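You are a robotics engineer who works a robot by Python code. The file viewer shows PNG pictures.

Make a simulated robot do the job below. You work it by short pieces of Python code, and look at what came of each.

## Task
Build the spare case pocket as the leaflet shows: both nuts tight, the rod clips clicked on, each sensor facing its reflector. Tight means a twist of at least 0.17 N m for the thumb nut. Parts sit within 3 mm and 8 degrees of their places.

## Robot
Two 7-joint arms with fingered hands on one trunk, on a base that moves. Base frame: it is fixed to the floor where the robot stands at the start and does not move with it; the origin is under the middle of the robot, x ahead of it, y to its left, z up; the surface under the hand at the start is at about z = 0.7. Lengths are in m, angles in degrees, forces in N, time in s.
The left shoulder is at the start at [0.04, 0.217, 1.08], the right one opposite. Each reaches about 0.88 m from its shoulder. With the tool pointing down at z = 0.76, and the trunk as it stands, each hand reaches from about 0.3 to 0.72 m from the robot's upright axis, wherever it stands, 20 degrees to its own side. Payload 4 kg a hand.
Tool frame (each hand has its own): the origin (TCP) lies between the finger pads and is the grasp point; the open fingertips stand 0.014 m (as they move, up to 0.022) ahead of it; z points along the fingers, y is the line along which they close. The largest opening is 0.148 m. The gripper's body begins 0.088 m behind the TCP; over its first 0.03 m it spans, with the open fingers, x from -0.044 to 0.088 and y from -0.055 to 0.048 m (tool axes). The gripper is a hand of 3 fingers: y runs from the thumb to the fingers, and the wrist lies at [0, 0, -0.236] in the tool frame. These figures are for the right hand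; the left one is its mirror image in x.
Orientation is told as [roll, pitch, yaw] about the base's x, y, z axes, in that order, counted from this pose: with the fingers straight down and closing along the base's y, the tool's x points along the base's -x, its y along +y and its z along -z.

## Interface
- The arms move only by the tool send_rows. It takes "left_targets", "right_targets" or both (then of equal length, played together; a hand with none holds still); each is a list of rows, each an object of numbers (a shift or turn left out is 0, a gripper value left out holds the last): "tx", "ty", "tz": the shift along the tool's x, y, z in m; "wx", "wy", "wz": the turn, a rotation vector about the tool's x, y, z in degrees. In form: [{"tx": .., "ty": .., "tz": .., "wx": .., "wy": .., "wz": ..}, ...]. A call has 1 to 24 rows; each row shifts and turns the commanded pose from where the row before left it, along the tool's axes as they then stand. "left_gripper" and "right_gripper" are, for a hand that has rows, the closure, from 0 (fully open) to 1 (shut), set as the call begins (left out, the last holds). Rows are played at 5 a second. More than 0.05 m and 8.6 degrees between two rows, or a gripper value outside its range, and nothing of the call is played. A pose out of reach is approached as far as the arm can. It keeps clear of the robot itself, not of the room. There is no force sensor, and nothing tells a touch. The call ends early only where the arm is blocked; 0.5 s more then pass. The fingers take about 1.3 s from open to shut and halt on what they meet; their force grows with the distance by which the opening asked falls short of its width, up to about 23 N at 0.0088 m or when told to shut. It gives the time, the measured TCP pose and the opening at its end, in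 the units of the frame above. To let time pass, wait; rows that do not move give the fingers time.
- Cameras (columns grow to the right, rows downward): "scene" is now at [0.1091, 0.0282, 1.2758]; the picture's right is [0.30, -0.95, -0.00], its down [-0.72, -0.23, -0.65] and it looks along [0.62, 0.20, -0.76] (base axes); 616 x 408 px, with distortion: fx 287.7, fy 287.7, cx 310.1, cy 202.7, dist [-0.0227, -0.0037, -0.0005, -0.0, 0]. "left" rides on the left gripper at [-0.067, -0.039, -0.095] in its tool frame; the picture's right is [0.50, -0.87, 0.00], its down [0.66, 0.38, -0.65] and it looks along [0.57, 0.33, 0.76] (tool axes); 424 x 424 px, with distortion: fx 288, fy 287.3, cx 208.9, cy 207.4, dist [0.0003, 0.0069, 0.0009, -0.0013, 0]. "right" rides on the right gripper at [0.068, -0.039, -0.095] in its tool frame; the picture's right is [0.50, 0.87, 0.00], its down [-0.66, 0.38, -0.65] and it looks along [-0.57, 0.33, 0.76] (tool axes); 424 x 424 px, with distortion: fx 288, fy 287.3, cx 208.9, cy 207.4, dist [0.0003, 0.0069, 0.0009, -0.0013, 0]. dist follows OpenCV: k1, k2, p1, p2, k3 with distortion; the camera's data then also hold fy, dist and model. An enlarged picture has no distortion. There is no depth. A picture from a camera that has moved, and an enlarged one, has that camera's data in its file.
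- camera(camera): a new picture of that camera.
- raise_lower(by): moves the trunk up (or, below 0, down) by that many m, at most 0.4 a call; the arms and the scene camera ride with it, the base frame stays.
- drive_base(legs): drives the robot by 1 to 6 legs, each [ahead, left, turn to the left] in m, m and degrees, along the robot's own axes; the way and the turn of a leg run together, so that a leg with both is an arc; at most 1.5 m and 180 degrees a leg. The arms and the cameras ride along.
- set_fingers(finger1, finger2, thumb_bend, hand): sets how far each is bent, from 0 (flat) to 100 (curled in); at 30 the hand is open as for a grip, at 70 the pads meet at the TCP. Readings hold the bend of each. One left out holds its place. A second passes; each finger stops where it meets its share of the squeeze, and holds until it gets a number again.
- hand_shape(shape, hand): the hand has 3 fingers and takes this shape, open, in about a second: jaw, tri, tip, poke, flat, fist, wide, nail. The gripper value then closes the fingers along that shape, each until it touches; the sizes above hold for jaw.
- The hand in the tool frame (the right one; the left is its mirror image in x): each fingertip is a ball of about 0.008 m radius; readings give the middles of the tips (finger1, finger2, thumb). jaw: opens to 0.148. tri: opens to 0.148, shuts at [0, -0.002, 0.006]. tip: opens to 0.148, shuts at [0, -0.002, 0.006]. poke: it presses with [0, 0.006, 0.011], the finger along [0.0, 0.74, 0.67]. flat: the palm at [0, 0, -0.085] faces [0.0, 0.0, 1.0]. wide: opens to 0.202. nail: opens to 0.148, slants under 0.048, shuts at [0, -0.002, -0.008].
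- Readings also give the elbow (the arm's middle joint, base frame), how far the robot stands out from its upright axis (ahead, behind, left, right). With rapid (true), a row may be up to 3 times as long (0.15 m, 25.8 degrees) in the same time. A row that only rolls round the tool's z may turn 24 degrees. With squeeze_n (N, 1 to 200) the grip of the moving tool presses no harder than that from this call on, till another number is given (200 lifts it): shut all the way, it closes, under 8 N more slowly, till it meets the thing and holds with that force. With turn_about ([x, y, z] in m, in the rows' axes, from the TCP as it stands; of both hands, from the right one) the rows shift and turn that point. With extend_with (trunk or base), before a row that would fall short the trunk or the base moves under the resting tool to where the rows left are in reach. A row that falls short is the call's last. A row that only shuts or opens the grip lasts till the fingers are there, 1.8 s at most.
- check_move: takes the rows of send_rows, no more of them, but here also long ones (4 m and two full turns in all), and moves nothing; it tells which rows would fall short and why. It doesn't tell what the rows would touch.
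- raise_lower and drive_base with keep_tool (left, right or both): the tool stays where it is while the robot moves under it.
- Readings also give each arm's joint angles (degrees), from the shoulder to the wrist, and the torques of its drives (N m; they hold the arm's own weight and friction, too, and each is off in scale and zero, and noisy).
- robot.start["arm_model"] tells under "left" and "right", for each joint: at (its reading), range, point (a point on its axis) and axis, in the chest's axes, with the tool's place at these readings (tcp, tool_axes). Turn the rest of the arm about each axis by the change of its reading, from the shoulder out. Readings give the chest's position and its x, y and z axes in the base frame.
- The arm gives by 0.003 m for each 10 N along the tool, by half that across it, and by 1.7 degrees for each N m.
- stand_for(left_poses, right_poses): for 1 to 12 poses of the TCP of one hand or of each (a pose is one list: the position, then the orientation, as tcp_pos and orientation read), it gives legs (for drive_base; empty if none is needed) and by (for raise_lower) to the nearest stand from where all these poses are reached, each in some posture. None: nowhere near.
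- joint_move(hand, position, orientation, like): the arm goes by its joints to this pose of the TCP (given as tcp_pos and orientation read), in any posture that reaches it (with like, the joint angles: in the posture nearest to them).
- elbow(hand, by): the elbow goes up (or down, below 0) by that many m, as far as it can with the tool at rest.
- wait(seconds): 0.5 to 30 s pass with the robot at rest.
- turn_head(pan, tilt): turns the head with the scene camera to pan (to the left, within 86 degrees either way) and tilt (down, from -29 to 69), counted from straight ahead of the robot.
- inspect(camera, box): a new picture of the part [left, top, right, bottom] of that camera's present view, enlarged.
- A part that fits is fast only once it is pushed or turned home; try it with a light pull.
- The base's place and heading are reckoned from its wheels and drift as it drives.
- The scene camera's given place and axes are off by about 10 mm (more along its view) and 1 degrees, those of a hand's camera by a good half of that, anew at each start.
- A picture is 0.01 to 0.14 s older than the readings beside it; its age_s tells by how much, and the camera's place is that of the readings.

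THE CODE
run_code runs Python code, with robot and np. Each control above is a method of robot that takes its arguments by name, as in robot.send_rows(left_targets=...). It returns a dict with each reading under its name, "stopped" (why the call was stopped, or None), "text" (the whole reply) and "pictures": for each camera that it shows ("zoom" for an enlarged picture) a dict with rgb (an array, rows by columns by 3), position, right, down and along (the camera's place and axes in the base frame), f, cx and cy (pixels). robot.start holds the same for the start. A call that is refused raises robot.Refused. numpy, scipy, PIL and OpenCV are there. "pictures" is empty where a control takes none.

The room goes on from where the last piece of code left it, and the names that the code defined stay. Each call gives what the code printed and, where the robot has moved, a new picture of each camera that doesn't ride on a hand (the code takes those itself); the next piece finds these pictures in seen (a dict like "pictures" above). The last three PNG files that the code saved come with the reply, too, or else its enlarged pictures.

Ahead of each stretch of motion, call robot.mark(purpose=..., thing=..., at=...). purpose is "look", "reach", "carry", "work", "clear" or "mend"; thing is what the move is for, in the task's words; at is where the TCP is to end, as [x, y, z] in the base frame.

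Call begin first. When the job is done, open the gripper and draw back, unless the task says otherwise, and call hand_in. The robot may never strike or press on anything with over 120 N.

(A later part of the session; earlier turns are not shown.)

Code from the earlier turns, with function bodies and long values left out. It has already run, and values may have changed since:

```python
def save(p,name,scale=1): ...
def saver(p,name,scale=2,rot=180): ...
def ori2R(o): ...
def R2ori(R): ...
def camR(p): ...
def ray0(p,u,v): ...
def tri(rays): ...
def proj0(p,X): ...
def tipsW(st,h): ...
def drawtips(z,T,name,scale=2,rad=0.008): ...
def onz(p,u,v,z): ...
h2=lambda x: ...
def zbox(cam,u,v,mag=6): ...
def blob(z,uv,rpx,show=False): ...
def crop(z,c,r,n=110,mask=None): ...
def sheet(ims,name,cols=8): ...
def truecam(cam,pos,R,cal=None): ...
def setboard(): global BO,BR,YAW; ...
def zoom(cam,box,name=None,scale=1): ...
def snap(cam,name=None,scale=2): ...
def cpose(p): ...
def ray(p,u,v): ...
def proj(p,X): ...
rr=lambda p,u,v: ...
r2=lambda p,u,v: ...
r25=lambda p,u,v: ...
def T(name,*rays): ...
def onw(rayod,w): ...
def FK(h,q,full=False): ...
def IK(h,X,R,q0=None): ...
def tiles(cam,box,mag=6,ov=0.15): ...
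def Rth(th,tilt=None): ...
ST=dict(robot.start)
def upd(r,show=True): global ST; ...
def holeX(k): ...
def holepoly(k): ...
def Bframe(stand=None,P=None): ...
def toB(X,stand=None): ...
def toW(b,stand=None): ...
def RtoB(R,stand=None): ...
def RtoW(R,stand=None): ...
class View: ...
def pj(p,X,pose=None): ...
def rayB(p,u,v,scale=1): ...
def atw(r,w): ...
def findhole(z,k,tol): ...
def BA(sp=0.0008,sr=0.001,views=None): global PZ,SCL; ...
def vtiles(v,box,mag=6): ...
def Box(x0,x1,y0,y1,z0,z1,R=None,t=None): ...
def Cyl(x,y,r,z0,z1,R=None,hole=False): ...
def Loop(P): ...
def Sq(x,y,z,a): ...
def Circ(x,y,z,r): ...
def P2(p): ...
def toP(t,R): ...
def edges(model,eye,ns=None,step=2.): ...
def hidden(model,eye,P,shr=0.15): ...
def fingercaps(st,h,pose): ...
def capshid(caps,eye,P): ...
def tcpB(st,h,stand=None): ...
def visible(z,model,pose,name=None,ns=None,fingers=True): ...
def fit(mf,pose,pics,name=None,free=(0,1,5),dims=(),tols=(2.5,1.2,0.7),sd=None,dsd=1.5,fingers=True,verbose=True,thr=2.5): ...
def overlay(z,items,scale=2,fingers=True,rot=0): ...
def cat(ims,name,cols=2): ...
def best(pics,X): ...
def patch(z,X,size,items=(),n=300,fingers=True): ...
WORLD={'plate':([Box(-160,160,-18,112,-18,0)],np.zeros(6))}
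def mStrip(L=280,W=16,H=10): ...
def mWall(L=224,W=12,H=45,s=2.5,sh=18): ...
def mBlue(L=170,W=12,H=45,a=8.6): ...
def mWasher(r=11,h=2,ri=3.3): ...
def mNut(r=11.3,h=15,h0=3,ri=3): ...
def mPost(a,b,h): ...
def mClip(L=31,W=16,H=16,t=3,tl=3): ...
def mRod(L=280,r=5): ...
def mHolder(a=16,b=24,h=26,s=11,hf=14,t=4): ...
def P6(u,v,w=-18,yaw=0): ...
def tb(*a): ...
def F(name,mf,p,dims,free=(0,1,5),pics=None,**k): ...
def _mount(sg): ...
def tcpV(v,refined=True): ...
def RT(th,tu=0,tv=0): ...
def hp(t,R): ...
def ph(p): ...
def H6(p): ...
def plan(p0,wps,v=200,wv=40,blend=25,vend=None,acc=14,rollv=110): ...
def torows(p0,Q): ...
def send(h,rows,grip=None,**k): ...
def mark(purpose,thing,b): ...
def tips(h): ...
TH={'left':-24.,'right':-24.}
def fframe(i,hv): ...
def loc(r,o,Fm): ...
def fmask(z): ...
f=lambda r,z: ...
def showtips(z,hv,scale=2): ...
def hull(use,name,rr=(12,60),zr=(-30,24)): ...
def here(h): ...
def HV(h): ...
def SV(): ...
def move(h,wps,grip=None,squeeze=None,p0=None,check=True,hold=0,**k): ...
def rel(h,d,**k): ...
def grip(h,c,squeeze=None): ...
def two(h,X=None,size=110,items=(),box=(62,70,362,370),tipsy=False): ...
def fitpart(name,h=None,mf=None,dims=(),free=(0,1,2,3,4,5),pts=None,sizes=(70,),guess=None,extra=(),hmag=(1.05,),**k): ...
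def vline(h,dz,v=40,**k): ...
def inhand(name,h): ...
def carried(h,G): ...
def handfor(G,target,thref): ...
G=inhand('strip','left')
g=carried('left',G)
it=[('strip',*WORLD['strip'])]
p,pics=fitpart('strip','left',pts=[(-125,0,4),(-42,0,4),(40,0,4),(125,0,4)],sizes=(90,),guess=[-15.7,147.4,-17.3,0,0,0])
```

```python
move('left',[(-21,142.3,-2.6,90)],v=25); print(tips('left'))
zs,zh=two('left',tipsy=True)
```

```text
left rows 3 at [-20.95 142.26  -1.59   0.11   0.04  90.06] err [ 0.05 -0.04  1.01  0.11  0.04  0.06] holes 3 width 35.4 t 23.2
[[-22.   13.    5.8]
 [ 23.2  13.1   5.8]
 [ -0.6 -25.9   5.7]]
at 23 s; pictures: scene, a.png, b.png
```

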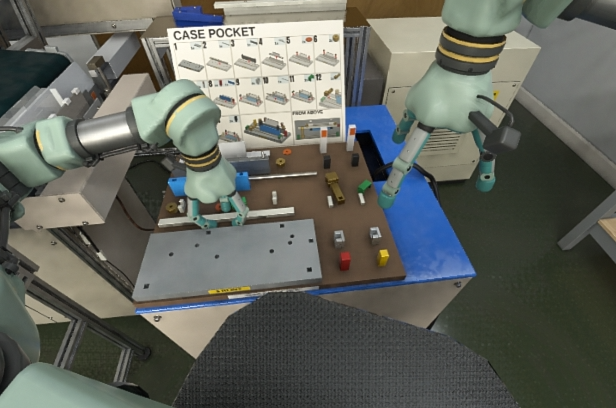

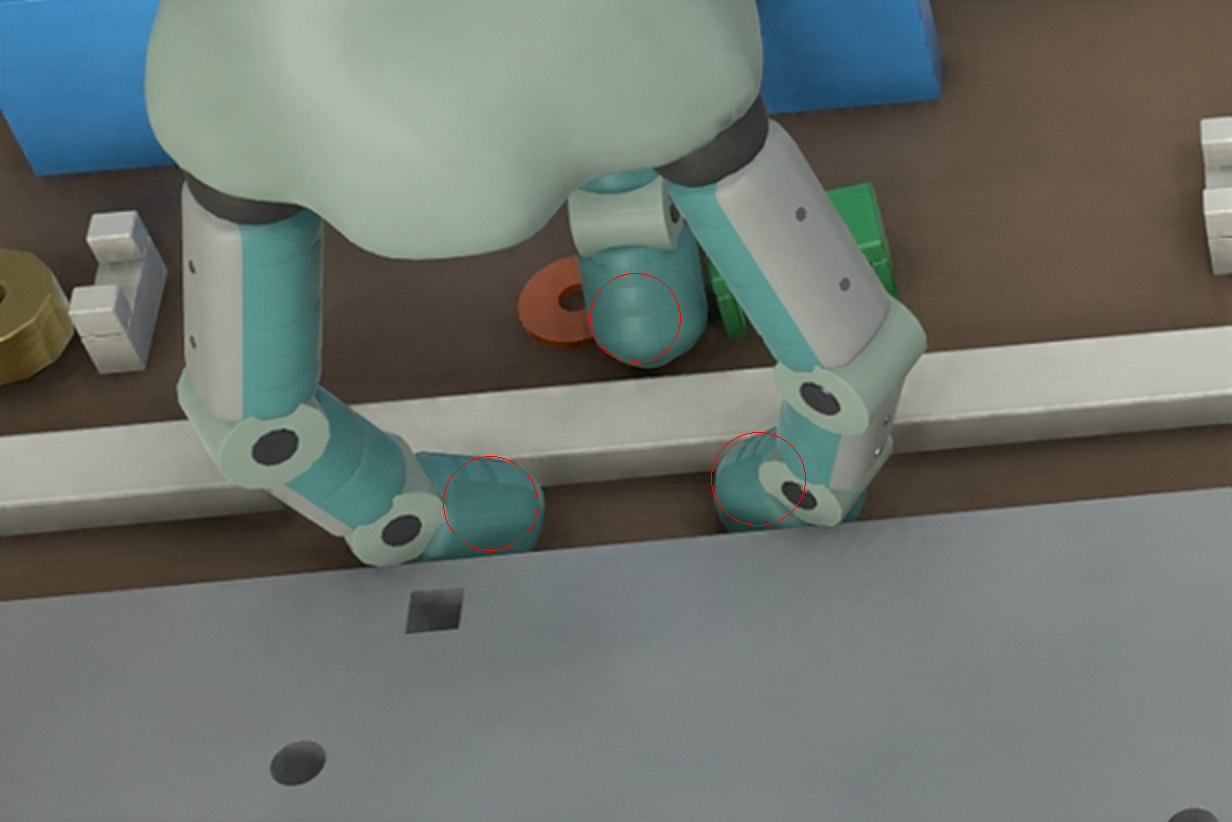

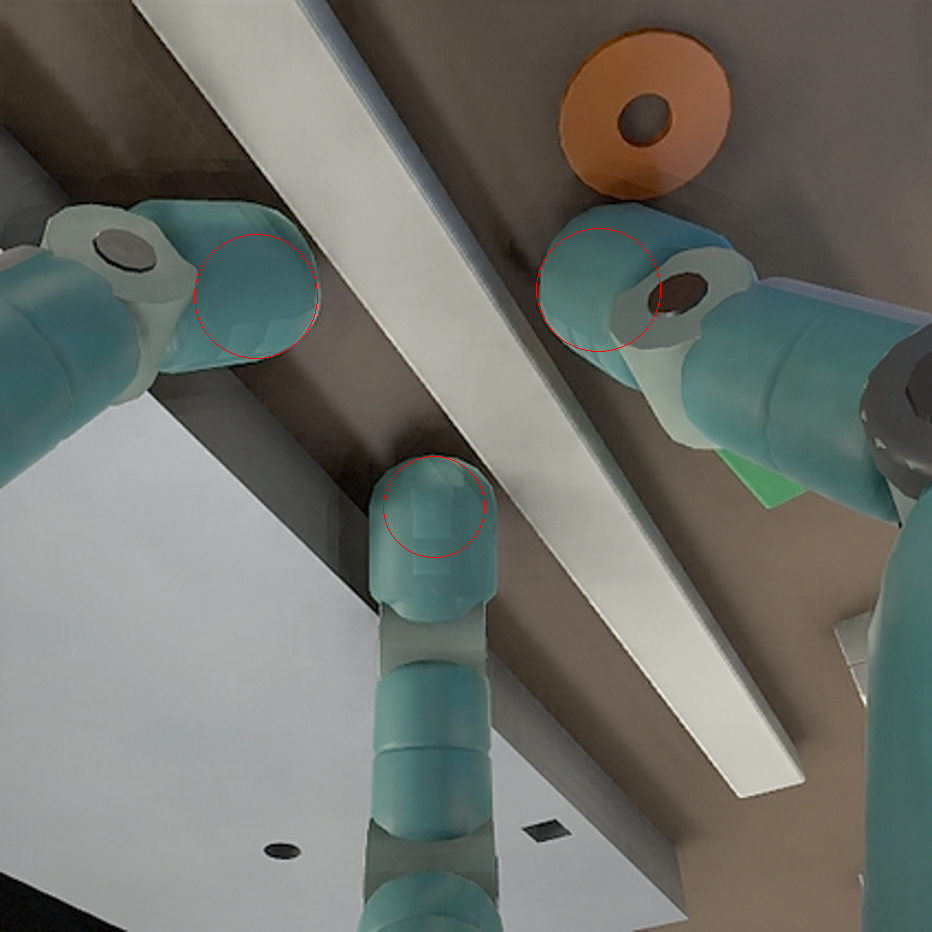

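```python
SP=[(-125,0,4),(-5,0,4),(60,0,4),(125,0,4)]
send('left',[{}]*6,1.0); print(here('left'),tips('left').tolist(),ST['left_bend'],ST['time'])
p,pics=fitpart('strip','left',pts=SP,sizes=(90,)); G=inhand('strip','left')
vline('left',6,v=12); print(tips('left').tolist())
g=carried('left',G); print('expected',g)
zs,zh=two('left',size=150)
p,pics=fitpart('strip','left',pts=SP,sizes=(90,),guess=(g+p)/2,tols=(4,2,1,.7))
```

```text
[-20.9568 141.5746  -1.2997   0.0415   0.0243  90.0129] [[-5.0, 7.0, 1.8], [4.8, 7.4, 2.8], [0.3, -18.700000000000003, 5.6]] [71.0, 71.0, 64.0] 25.0
strip pose [-16.35 147.34 -16.93   3.13  -0.02  -0.01]  sd [0.03 0.04 0.04 0.23 0.02 0.02] n 495 med 0.13
left rows 3 at [-20.62 141.31   3.27  -0.13   0.06  90.06] err [ 0.34 -0.26 -1.43 -0.17  0.03  0.05] holes 3 width 16.6 t 26.0
[[-5.0, 7.7, 3.1], [5.3, 7.2, 2.7], [0.3, -17.0, 4.2]]
expected [-16.0242 147.0342 -12.3744   2.9582   0.0151   0.0348]
strip pose [-16.2  146.45 -12.74   8.44  -1.37   0.07]  sd [0.03 0.03 0.04 0.23 0.02 0.02] n 516 med 0.12
at 26 s; pictures: scene, a.png, b.png
```

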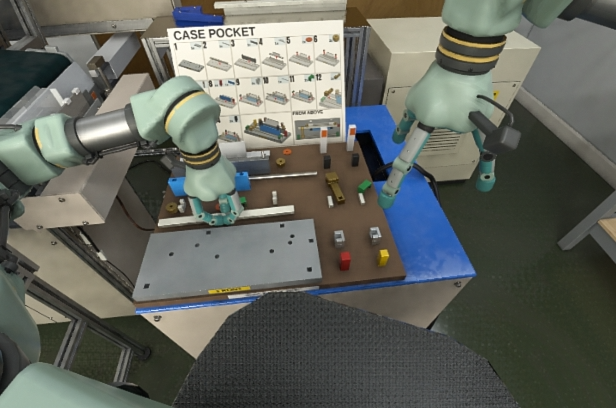

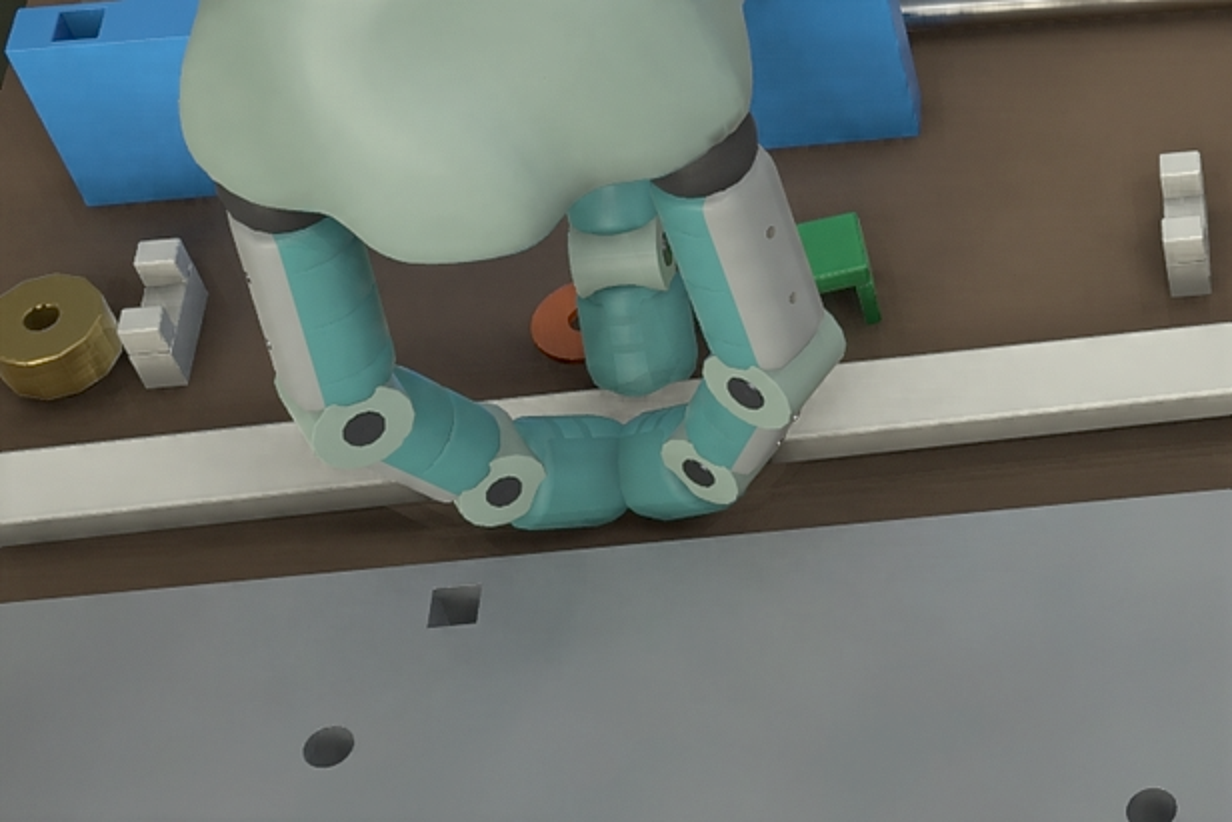

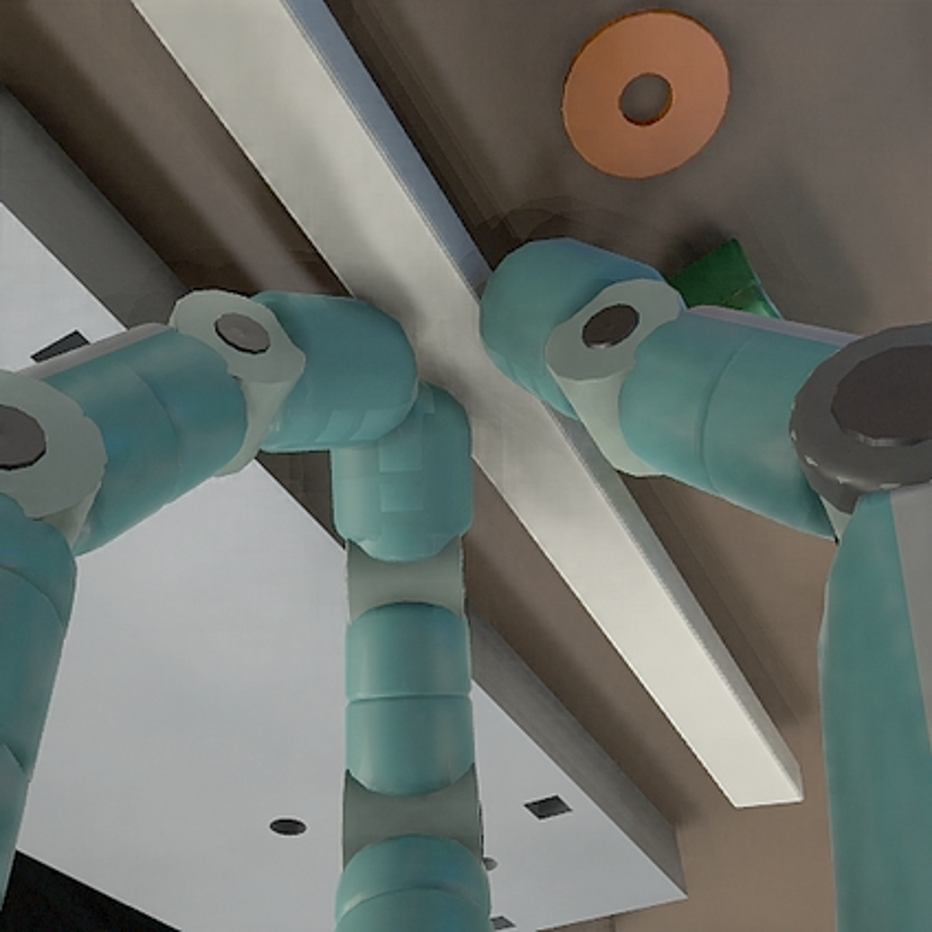

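```python
move('left',[(-21,141.8,0,90)],v=15)
p=here('left'); send('left',[{}]*3+torows(p,plan(p,[(-21,143,-1,90),(-21,144.4,-2.2,90)],v=8,blend=1)),0.75,squeeze_n=10)
print(here('left'),tips('left').tolist(),ST['left_bend'])
p,pics=fitpart('strip','left',pts=SP,sizes=(90,),guess=[-16,147.4,-17.3,0,0,0])
zs,zh=two('left',tipsy=True)
```

```text
left rows 2 at [-20.72 141.52   1.23  -0.09  -0.05  90.02] err [ 0.28 -0.28  1.23 -0.09 -0.05  0.02] holes 3 width 16.5 t 26.6
[-20.898  145.18    -2.0209   0.3805  -0.0773  89.9743] [[-23.3, 14.1, 5.1000000000000005], [23.0, 12.6, 5.4], [-0.4, -26.0, 6.1000000000000005]] [60.0, 60.0, 60.0]
strip pose [-15.9  147.24 -17.32  -0.17  -0.03   0.06]  sd [0.03 0.03 0.04 0.21 0.02 0.02] n 581 med 0.11
at 29 s; pictures: scene, a.png, b.png
```

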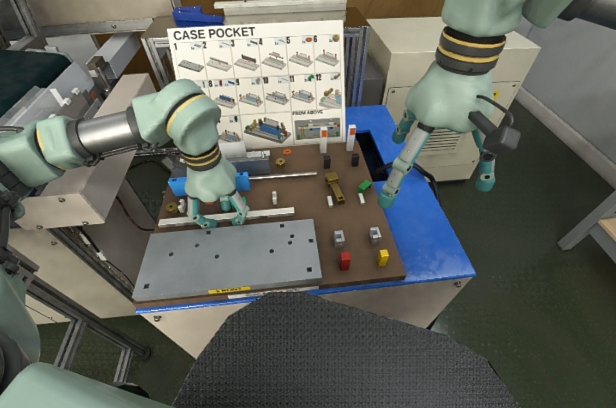

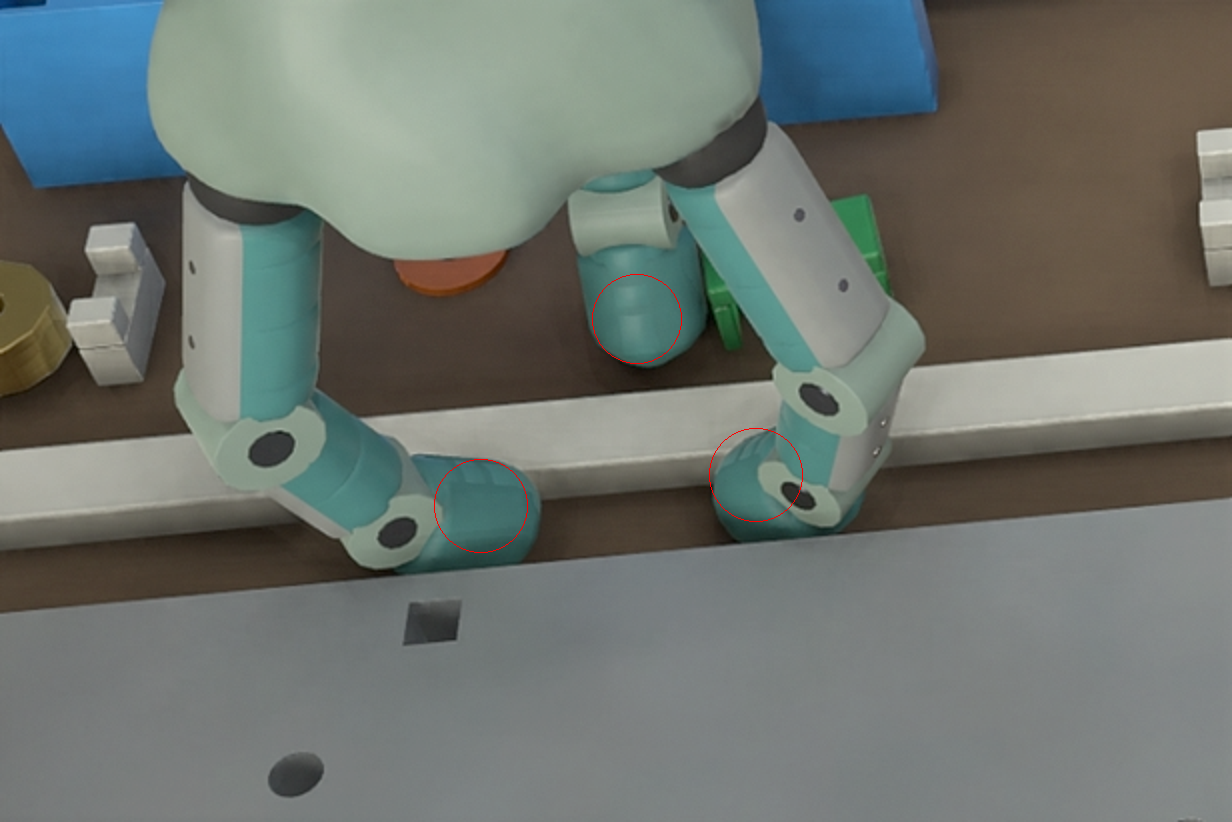

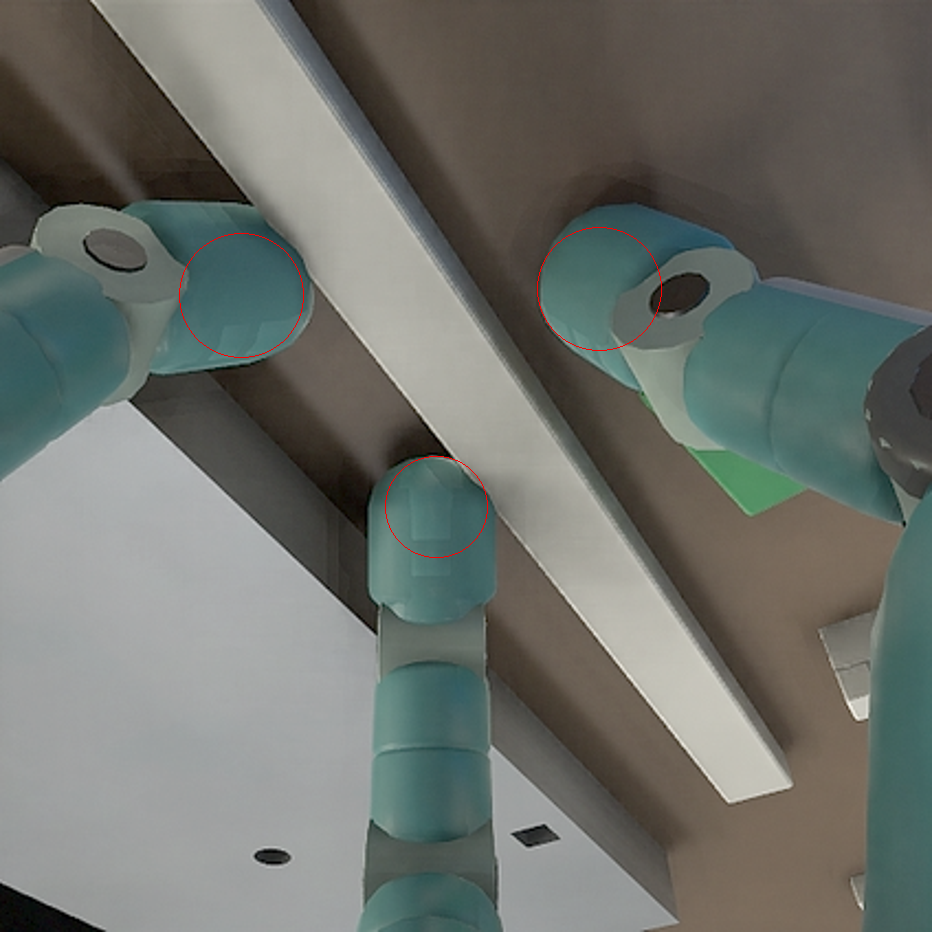

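```python
def fingers(h,f1=None,f2=None,th=None):
    a={k:float(x) for k,x in (('finger1',f1),('finger2',f2),('thumb_bend',th)) if x is not None}
    upd(robot.set_fingers(hand=h,**a)); p=here(h); print(h,'fingers at',np.round(p,2),'tips',np.round(tips(h),1).tolist(),ST[h+'_bend'],'t',ST['time']); return p
fingers('left',th=70)
p,pics=fitpart('strip','left',pts=SP,sizes=(90,)); G=inhand('strip','left')
vline('left',7,v=12); print(tips('left').tolist())
g=carried('left',G); print('expected',g)
zs,zh=two('left',size=150)
p,pics=fitpart('strip','left',pts=SP,sizes=(90,),guess=(g+p)/2,tols=(4,2,1,.7))
```

```text
left fingers at [-20.94 146.54  -1.08   0.89  -0.07  90.  ] tips [[-23.3, 14.1, 5.1], [22.8, 14.2, 5.7], [-0.3, -23.0, 6.8]] [60.0, 60.0, 63.0] t 29.8
strip pose [-15.95 148.01 -17.13  -1.87  -0.01  -0.02]  sd [0.03 0.03 0.04 0.21 0.02 0.02] n 562 med 0.11
left rows 4 at [-21.15 145.31   2.99   0.49  -0.02  90.01] err [-0.21 -1.22 -2.94 -0.4   0.06  0.01] holes 3 width 27.4 t 30.9
[[-23.3, 14.1, 5.1000000000000005], [22.8, 13.2, 6.2], [-0.7, -22.3, 8.0]]
expected [-16.1822 146.6746 -13.0831  -2.2762   0.0418  -0.0089]
strip pose [-16.04 147.95 -17.39  -0.31  -0.03  -0.05]  sd [0.03 0.03 0.04 0.21 0.02 0.02] n 574 med 0.11
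at 31 s; pictures: scene, a.png, b.png
```

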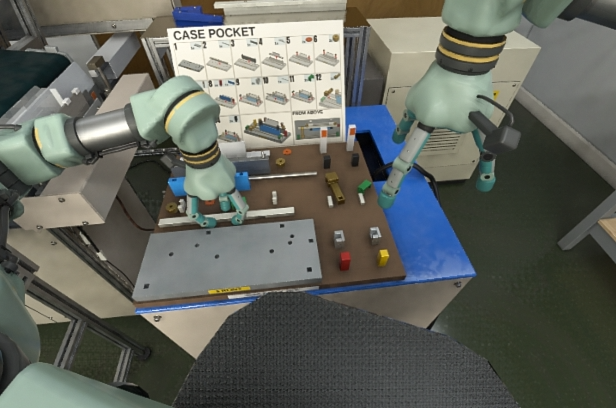

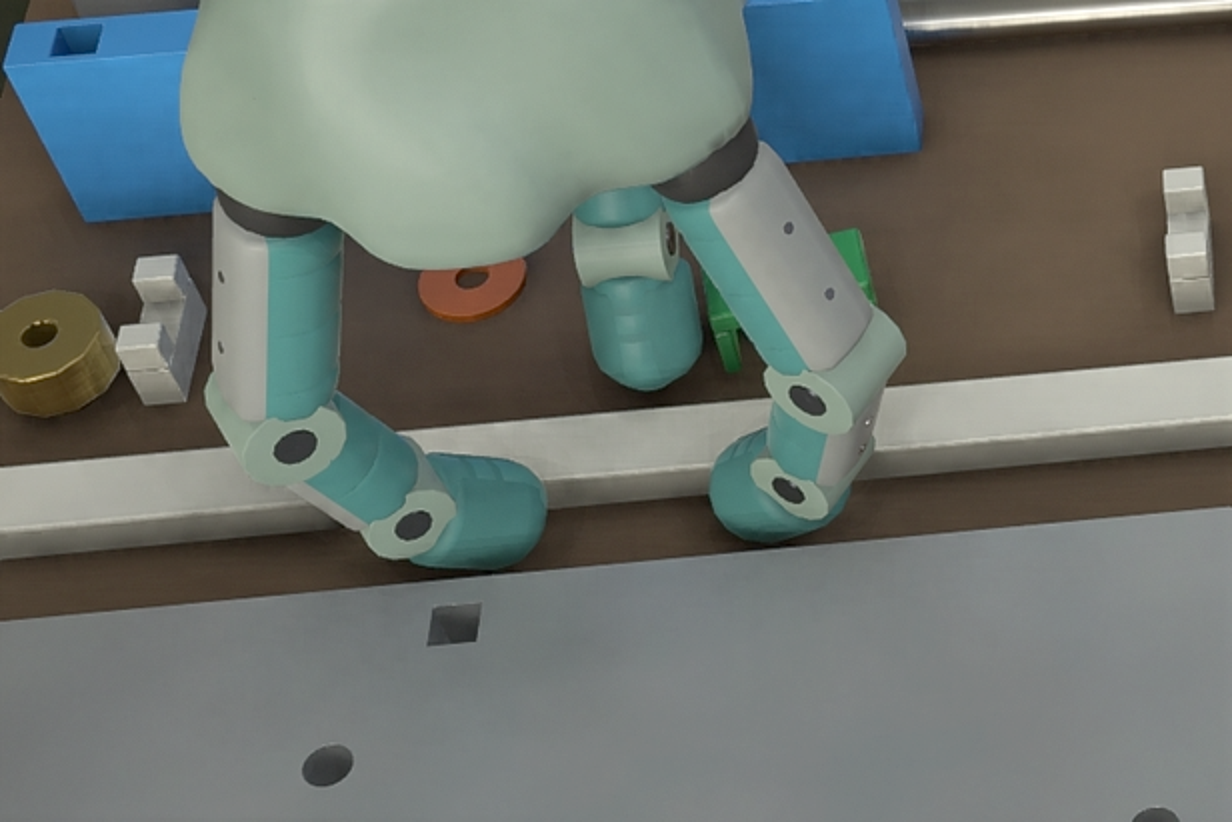

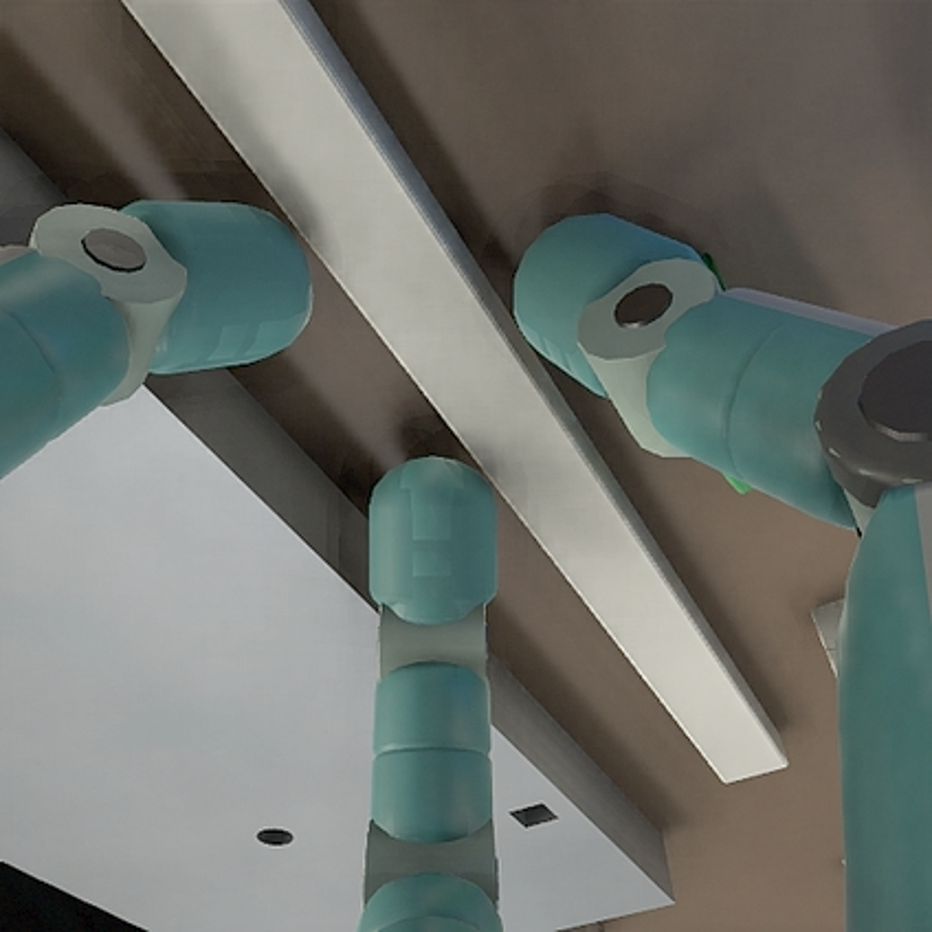

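```python
move('left',[(-21,142.8,2,90),(-21,142.5,-1.3,90)],v=10,blend=1,grip=0.78,hold=2); print(tips('left').tolist())
send('left',[{}]*5,0.855,squeeze_n=10); print(here('left'),tips('left').tolist(),ST['left_bend'],ST['left_width'],ST['time'])
p,pics=fitpart('strip','left',pts=SP,sizes=(90,)); G=inhand('strip','left')
zs,zh=two('left',tipsy=True)
```

```text
left rows 6 at [-21.06 142.24  -0.53  -0.1   -0.    89.98] err [-0.06 -0.26  0.77 -0.1  -0.   -0.02] holes 3 width 33.6 t 32.2
[[-21.0, 13.6, 5.4], [21.0, 12.200000000000001, 6.1000000000000005], [0.5, -23.3, 6.3]]
[-21.1987 142.3834   0.7547  -0.0787   0.0049  90.0362] [[-11.299999999999999, 8.3, 3.0], [9.9, 8.9, 3.5], [0.5, -17.9, 5.3]] [68.0, 68.0, 64.0] 0.0224 34.0
strip pose [-15.99 146.91 -16.68   4.66  -0.01  -0.02]  sd [0.03 0.03 0.03 0.23 0.02 0.02] n 496 med 0.12
at 34 s; pictures: scene, a.png, b.png
```

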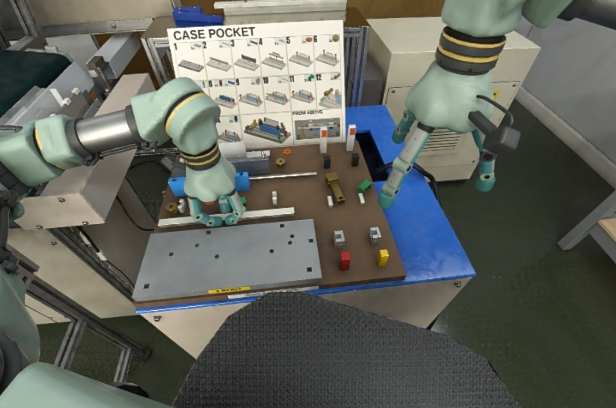

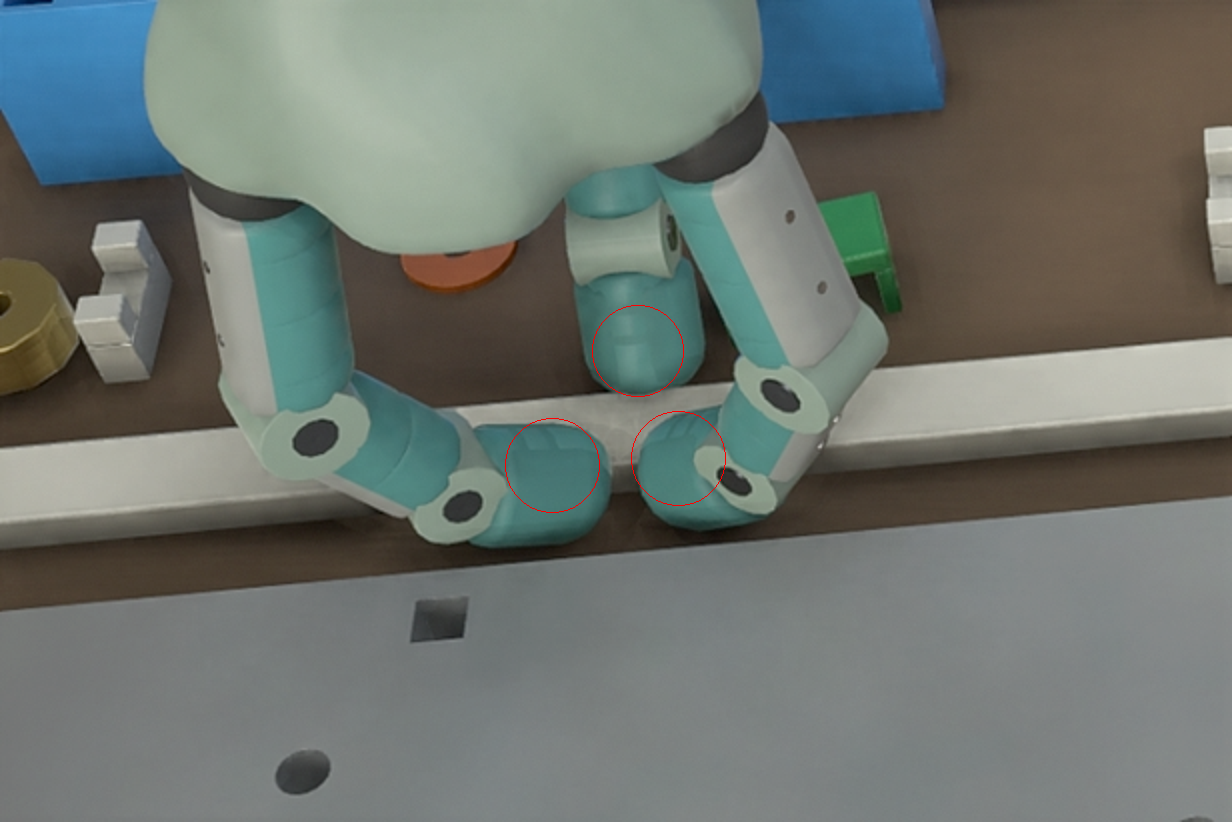

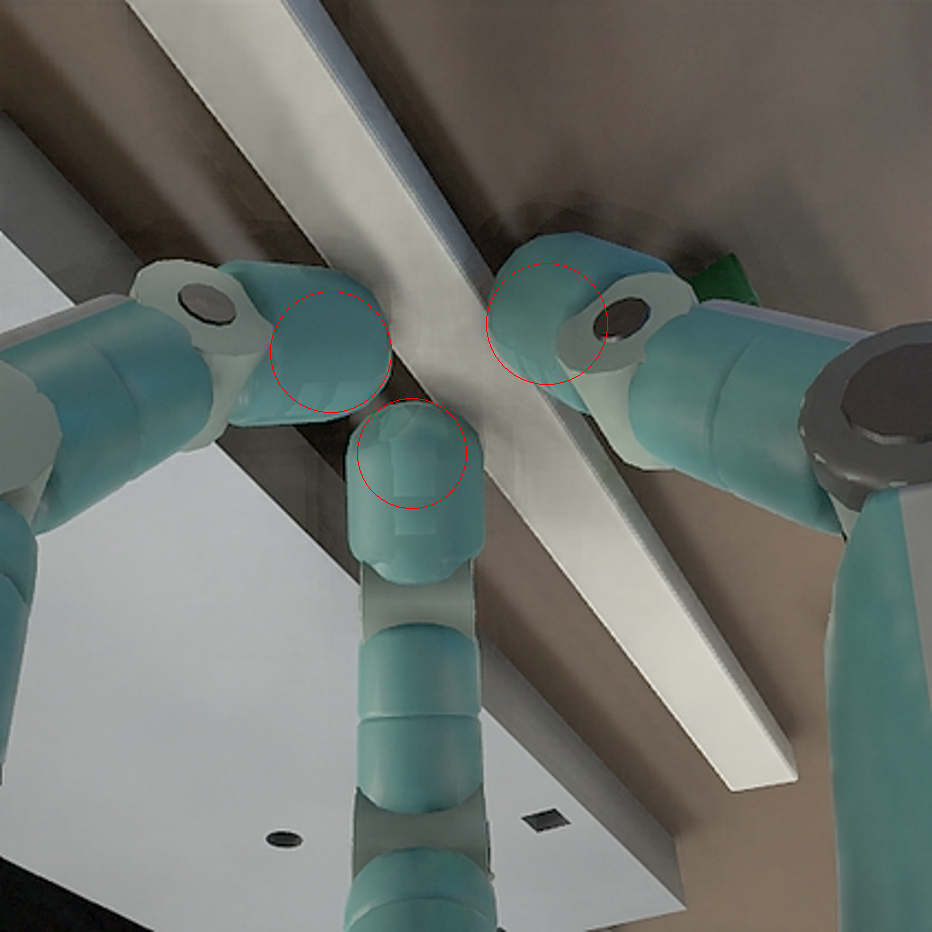

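```python
def step(h,d,n=2,grip=None,pre=0,hold=0,squeeze=None):
    """relative board-frame move of the commanded pose"""
    p=here(h); d=np.array(d,float); d=np.r_[d,0,0,0] if len(d)==3 else (np.r_[d[:3],0,0,d[3]] if len(d)==4 else d)
    Q=p+np.outer(np.arange(1,n+1)/n,d); send(h,[{}]*pre+torows(p,Q)+[{}]*hold,grip,**({'squeeze_n':squeeze} if squeeze else {})); TH[h]=Q[-1][5]; q=here(h)
    print(h,'step',np.round(d,2),'at',np.round(q,2),'moved',np.round(q-p,2),'width %.1f'%(ST[h+'_width']*1e3),'t',ST['time']); return q
step('left',(0,2.8,-0.3),n=2,pre=3,grip=0.76,squeeze=8); print(tips('left').tolist())
p,pics=fitpart('strip','left',pts=SP,sizes=(90,),guess=[-16,147.4,-17.3,0,0,0])
fingers('left',th=70)
p,pics=fitpart('strip','left',pts=SP,sizes=(90,)); G=inhand('strip','left')
zs,zh=two('left',tipsy=True)
```

```text
left step [ 0.   2.8 -0.3  0.   0.   0. ] at [-20.63 145.2   -0.35  -0.08  -0.03  89.97] moved [ 0.57  2.81 -1.1  -0.   -0.04 -0.07] width 35.9 t 35.9
[[-22.700000000000003, 13.899999999999999, 6.0], [21.9, 13.100000000000001, 5.8], [-0.4, -26.3, 5.8]]
strip pose [-15.84 147.53 -17.37  -0.23  -0.03  -0.1 ]  sd [0.03 0.03 0.03 0.2  0.02 0.02] n 592 med 0.11
left fingers at [-20.51 145.82   0.81   0.1   -0.04  90.02] tips [[-21.7, 14.7, 6.0], [22.6, 14.1, 5.7], [0.4, -16.6, 8.9]] [60.0, 60.0, 68.0] t 37.2
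strip pose [-15.83 146.77 -17.39  -0.17  -0.03  -0.04]  sd [0.03 0.03 0.04 0.21 0.02 0.02] n 551 med 0.11
at 37 s; pictures: scene, a.png, b.png
```

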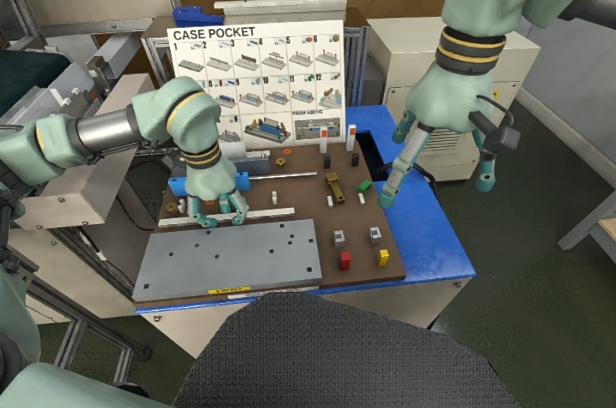

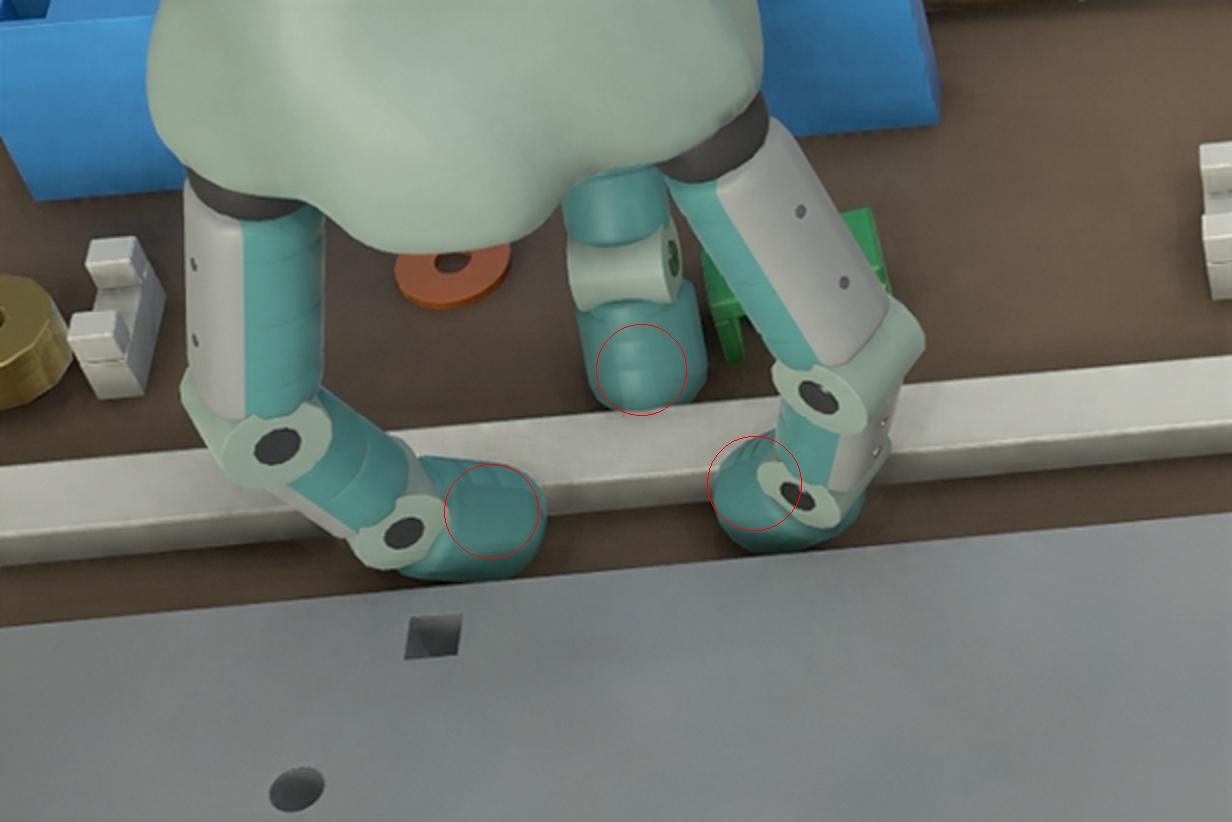

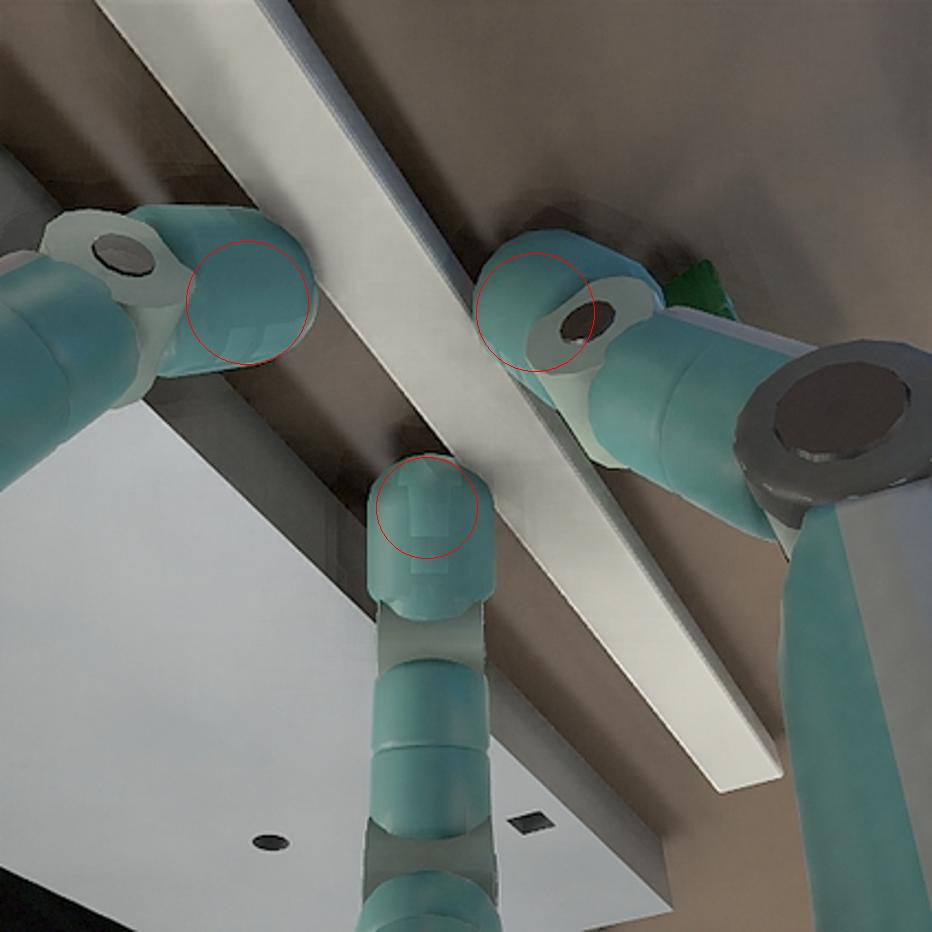

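```python
step('left',(0,-0.65,-1.3,4.5,0,0),n=3); print(tips('left').tolist())
p,pics=fitpart('strip','left',pts=SP,sizes=(90,)); G=inhand('strip','left')
step('left',(0,0,7),n=4); print(tips('left').tolist())
g=carried('left',G); print('expected',g)
zs,zh=two('left',size=150)
p,pics=fitpart('strip','left',pts=SP,sizes=(90,),guess=(g+p)/2,tols=(4,2,1,.7))
```

```text
left step [ 0.   -0.65 -1.3   4.5   0.    0.  ] at [-20.64 146.62   0.44   4.77   0.01  90.13] moved [-0.14  0.8  -0.37  4.67  0.05  0.11] width 20.1 t 38.3
[[-21.9, 16.1, 5.1000000000000005], [21.9, 16.400000000000002, 6.0], [-0.9, -11.799999999999999, 5.8999999999999995]]
strip pose [-15.9  146.56 -16.31   7.27  -0.02  -0.03]  sd [0.04 0.04 0.04 0.25 0.03 0.02] n 467 med 0.14
left step [0. 0. 7. 0. 0. 0.] at [-21.01 145.88   5.77   4.82   0.1   90.16] moved [-0.36 -0.74  5.32  0.05  0.09  0.03] width 15.0 t 39.6
[[-22.8, 14.3, 6.7], [23.0, 14.0, 5.6], [0.2, -5.5, 5.2]]
expected [-16.2866 145.8453 -10.9901   7.3247   0.0774  -0.0071]
strip pose [-15.88 146.68 -16.7    4.59   0.01   0.  ]  sd [0.03 0.04 0.04 0.28 0.02 0.02] n 428 med 0.09
at 40 s; pictures: scene, a.png, b.png
```

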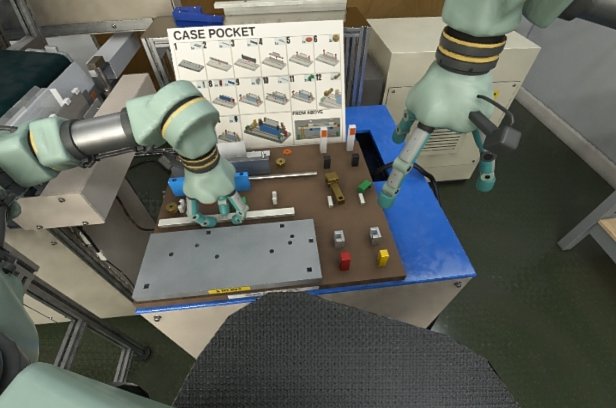

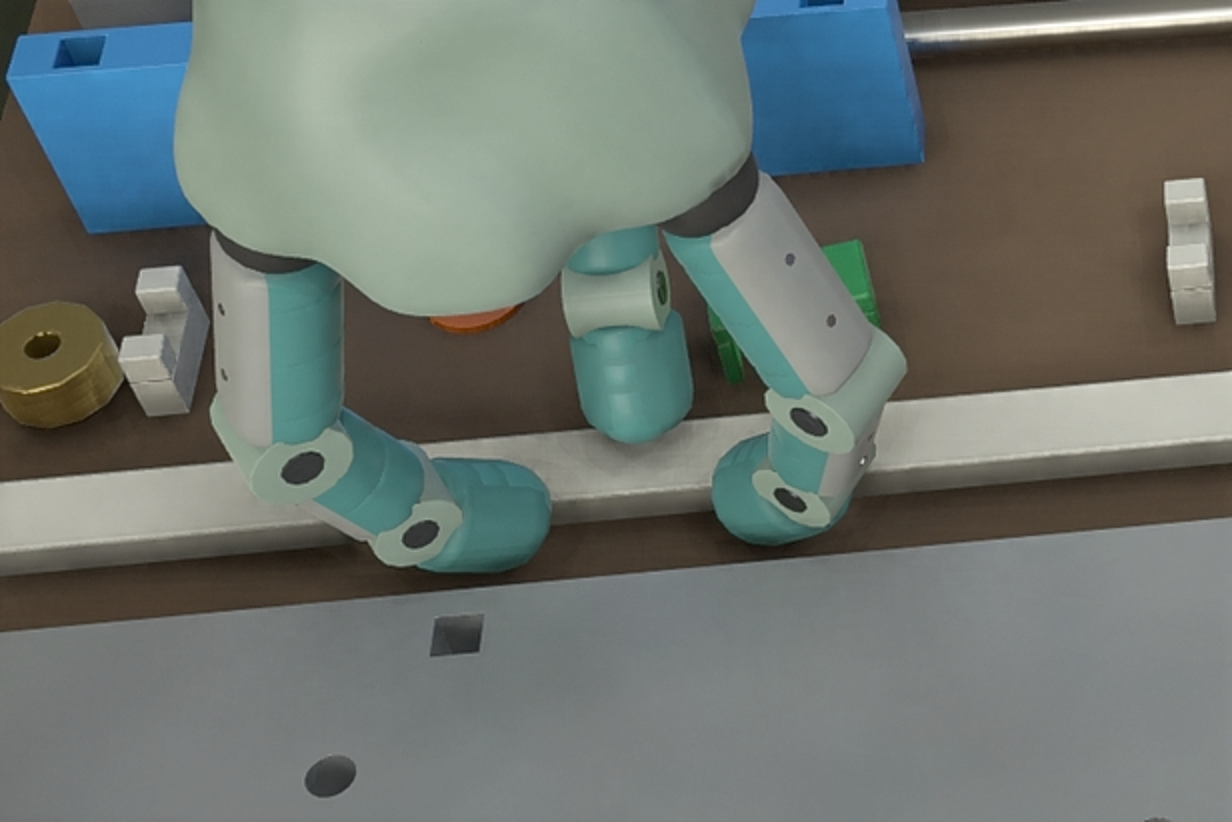

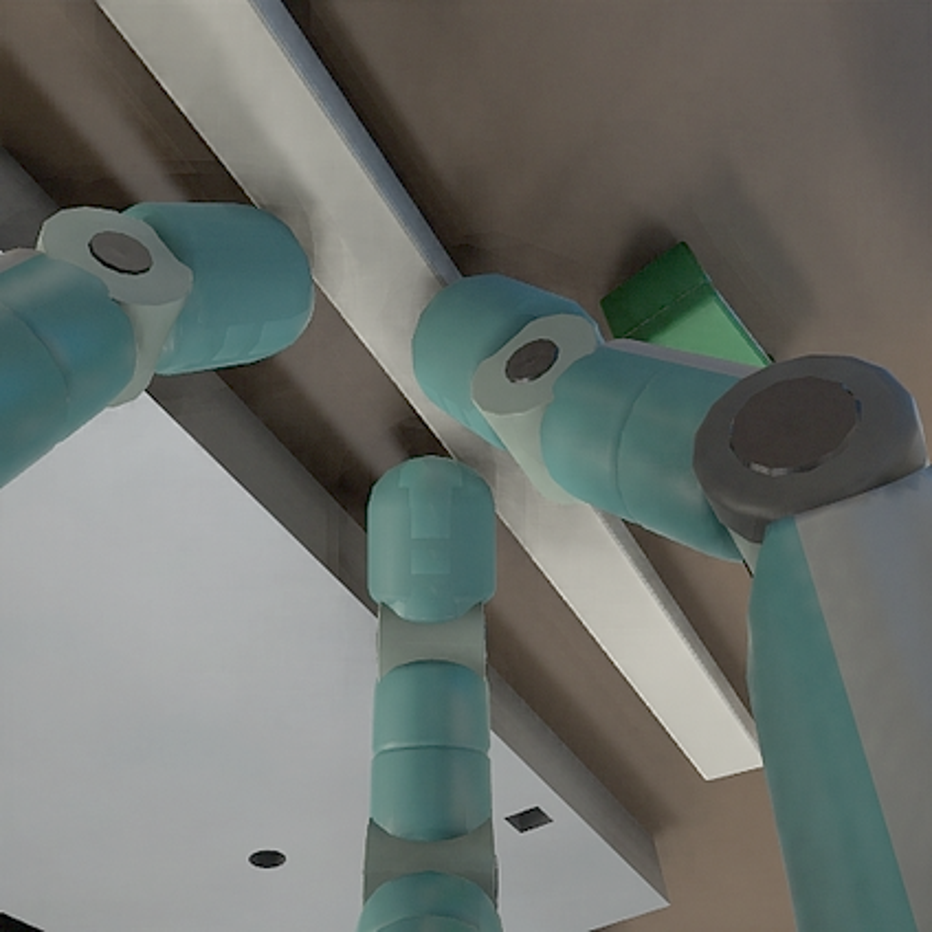

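```python
p=here('left'); send('left',[{}]*2+torows(p,plan(p,[(-21,142.4,5,90),(-21,142.4,-2.3,90)],v=12,wv=12,blend=1.5)),0.78,squeeze_n=4)
print(here('left'),tips('left').tolist())
p,pics=fitpart('strip','left',pts=SP,sizes=(90,),guess=[-16,147.2,-17.3,0,0,0])
send('left',[{}]*6,1.0,squeeze_n=4); print(here('left'),tips('left').tolist(),ST['left_bend'],ST['left_width'],ST['time'])
p,pics=fitpart('strip','left',pts=SP,sizes=(90,)); G=inhand('strip','left')
zs,zh=two('left',tipsy=True)
```

```text
[-21.09   141.0751  -1.5899  -0.2009   0.0585  90.1032] [[-20.6, 11.6, 6.0], [21.5, 12.0, 6.4], [-0.2, -24.2, 5.8]]
strip pose [-16.   146.83 -17.37  -0.17  -0.04  -0.05]  sd [0.04 0.03 0.04 0.22 0.02 0.02] n 526 med 0.13
[-20.163  141.523   -1.6609  -0.0672  -0.0245  90.0193] [[-11.700000000000001, 8.200000000000001, 5.1000000000000005], [9.0, 8.200000000000001, 6.4], [-0.5, -20.299999999999997, 5.8999999999999995]] [67.0, 67.0, 64.0] 0.0193 43.2
strip pose [-16.39 147.37 -17.37  -0.28  -0.02   0.2 ]  sd [0.03 0.03 0.04 0.23 0.02 0.02] n 483 med 0.12
at 43 s; pictures: scene, a.png, b.png
```

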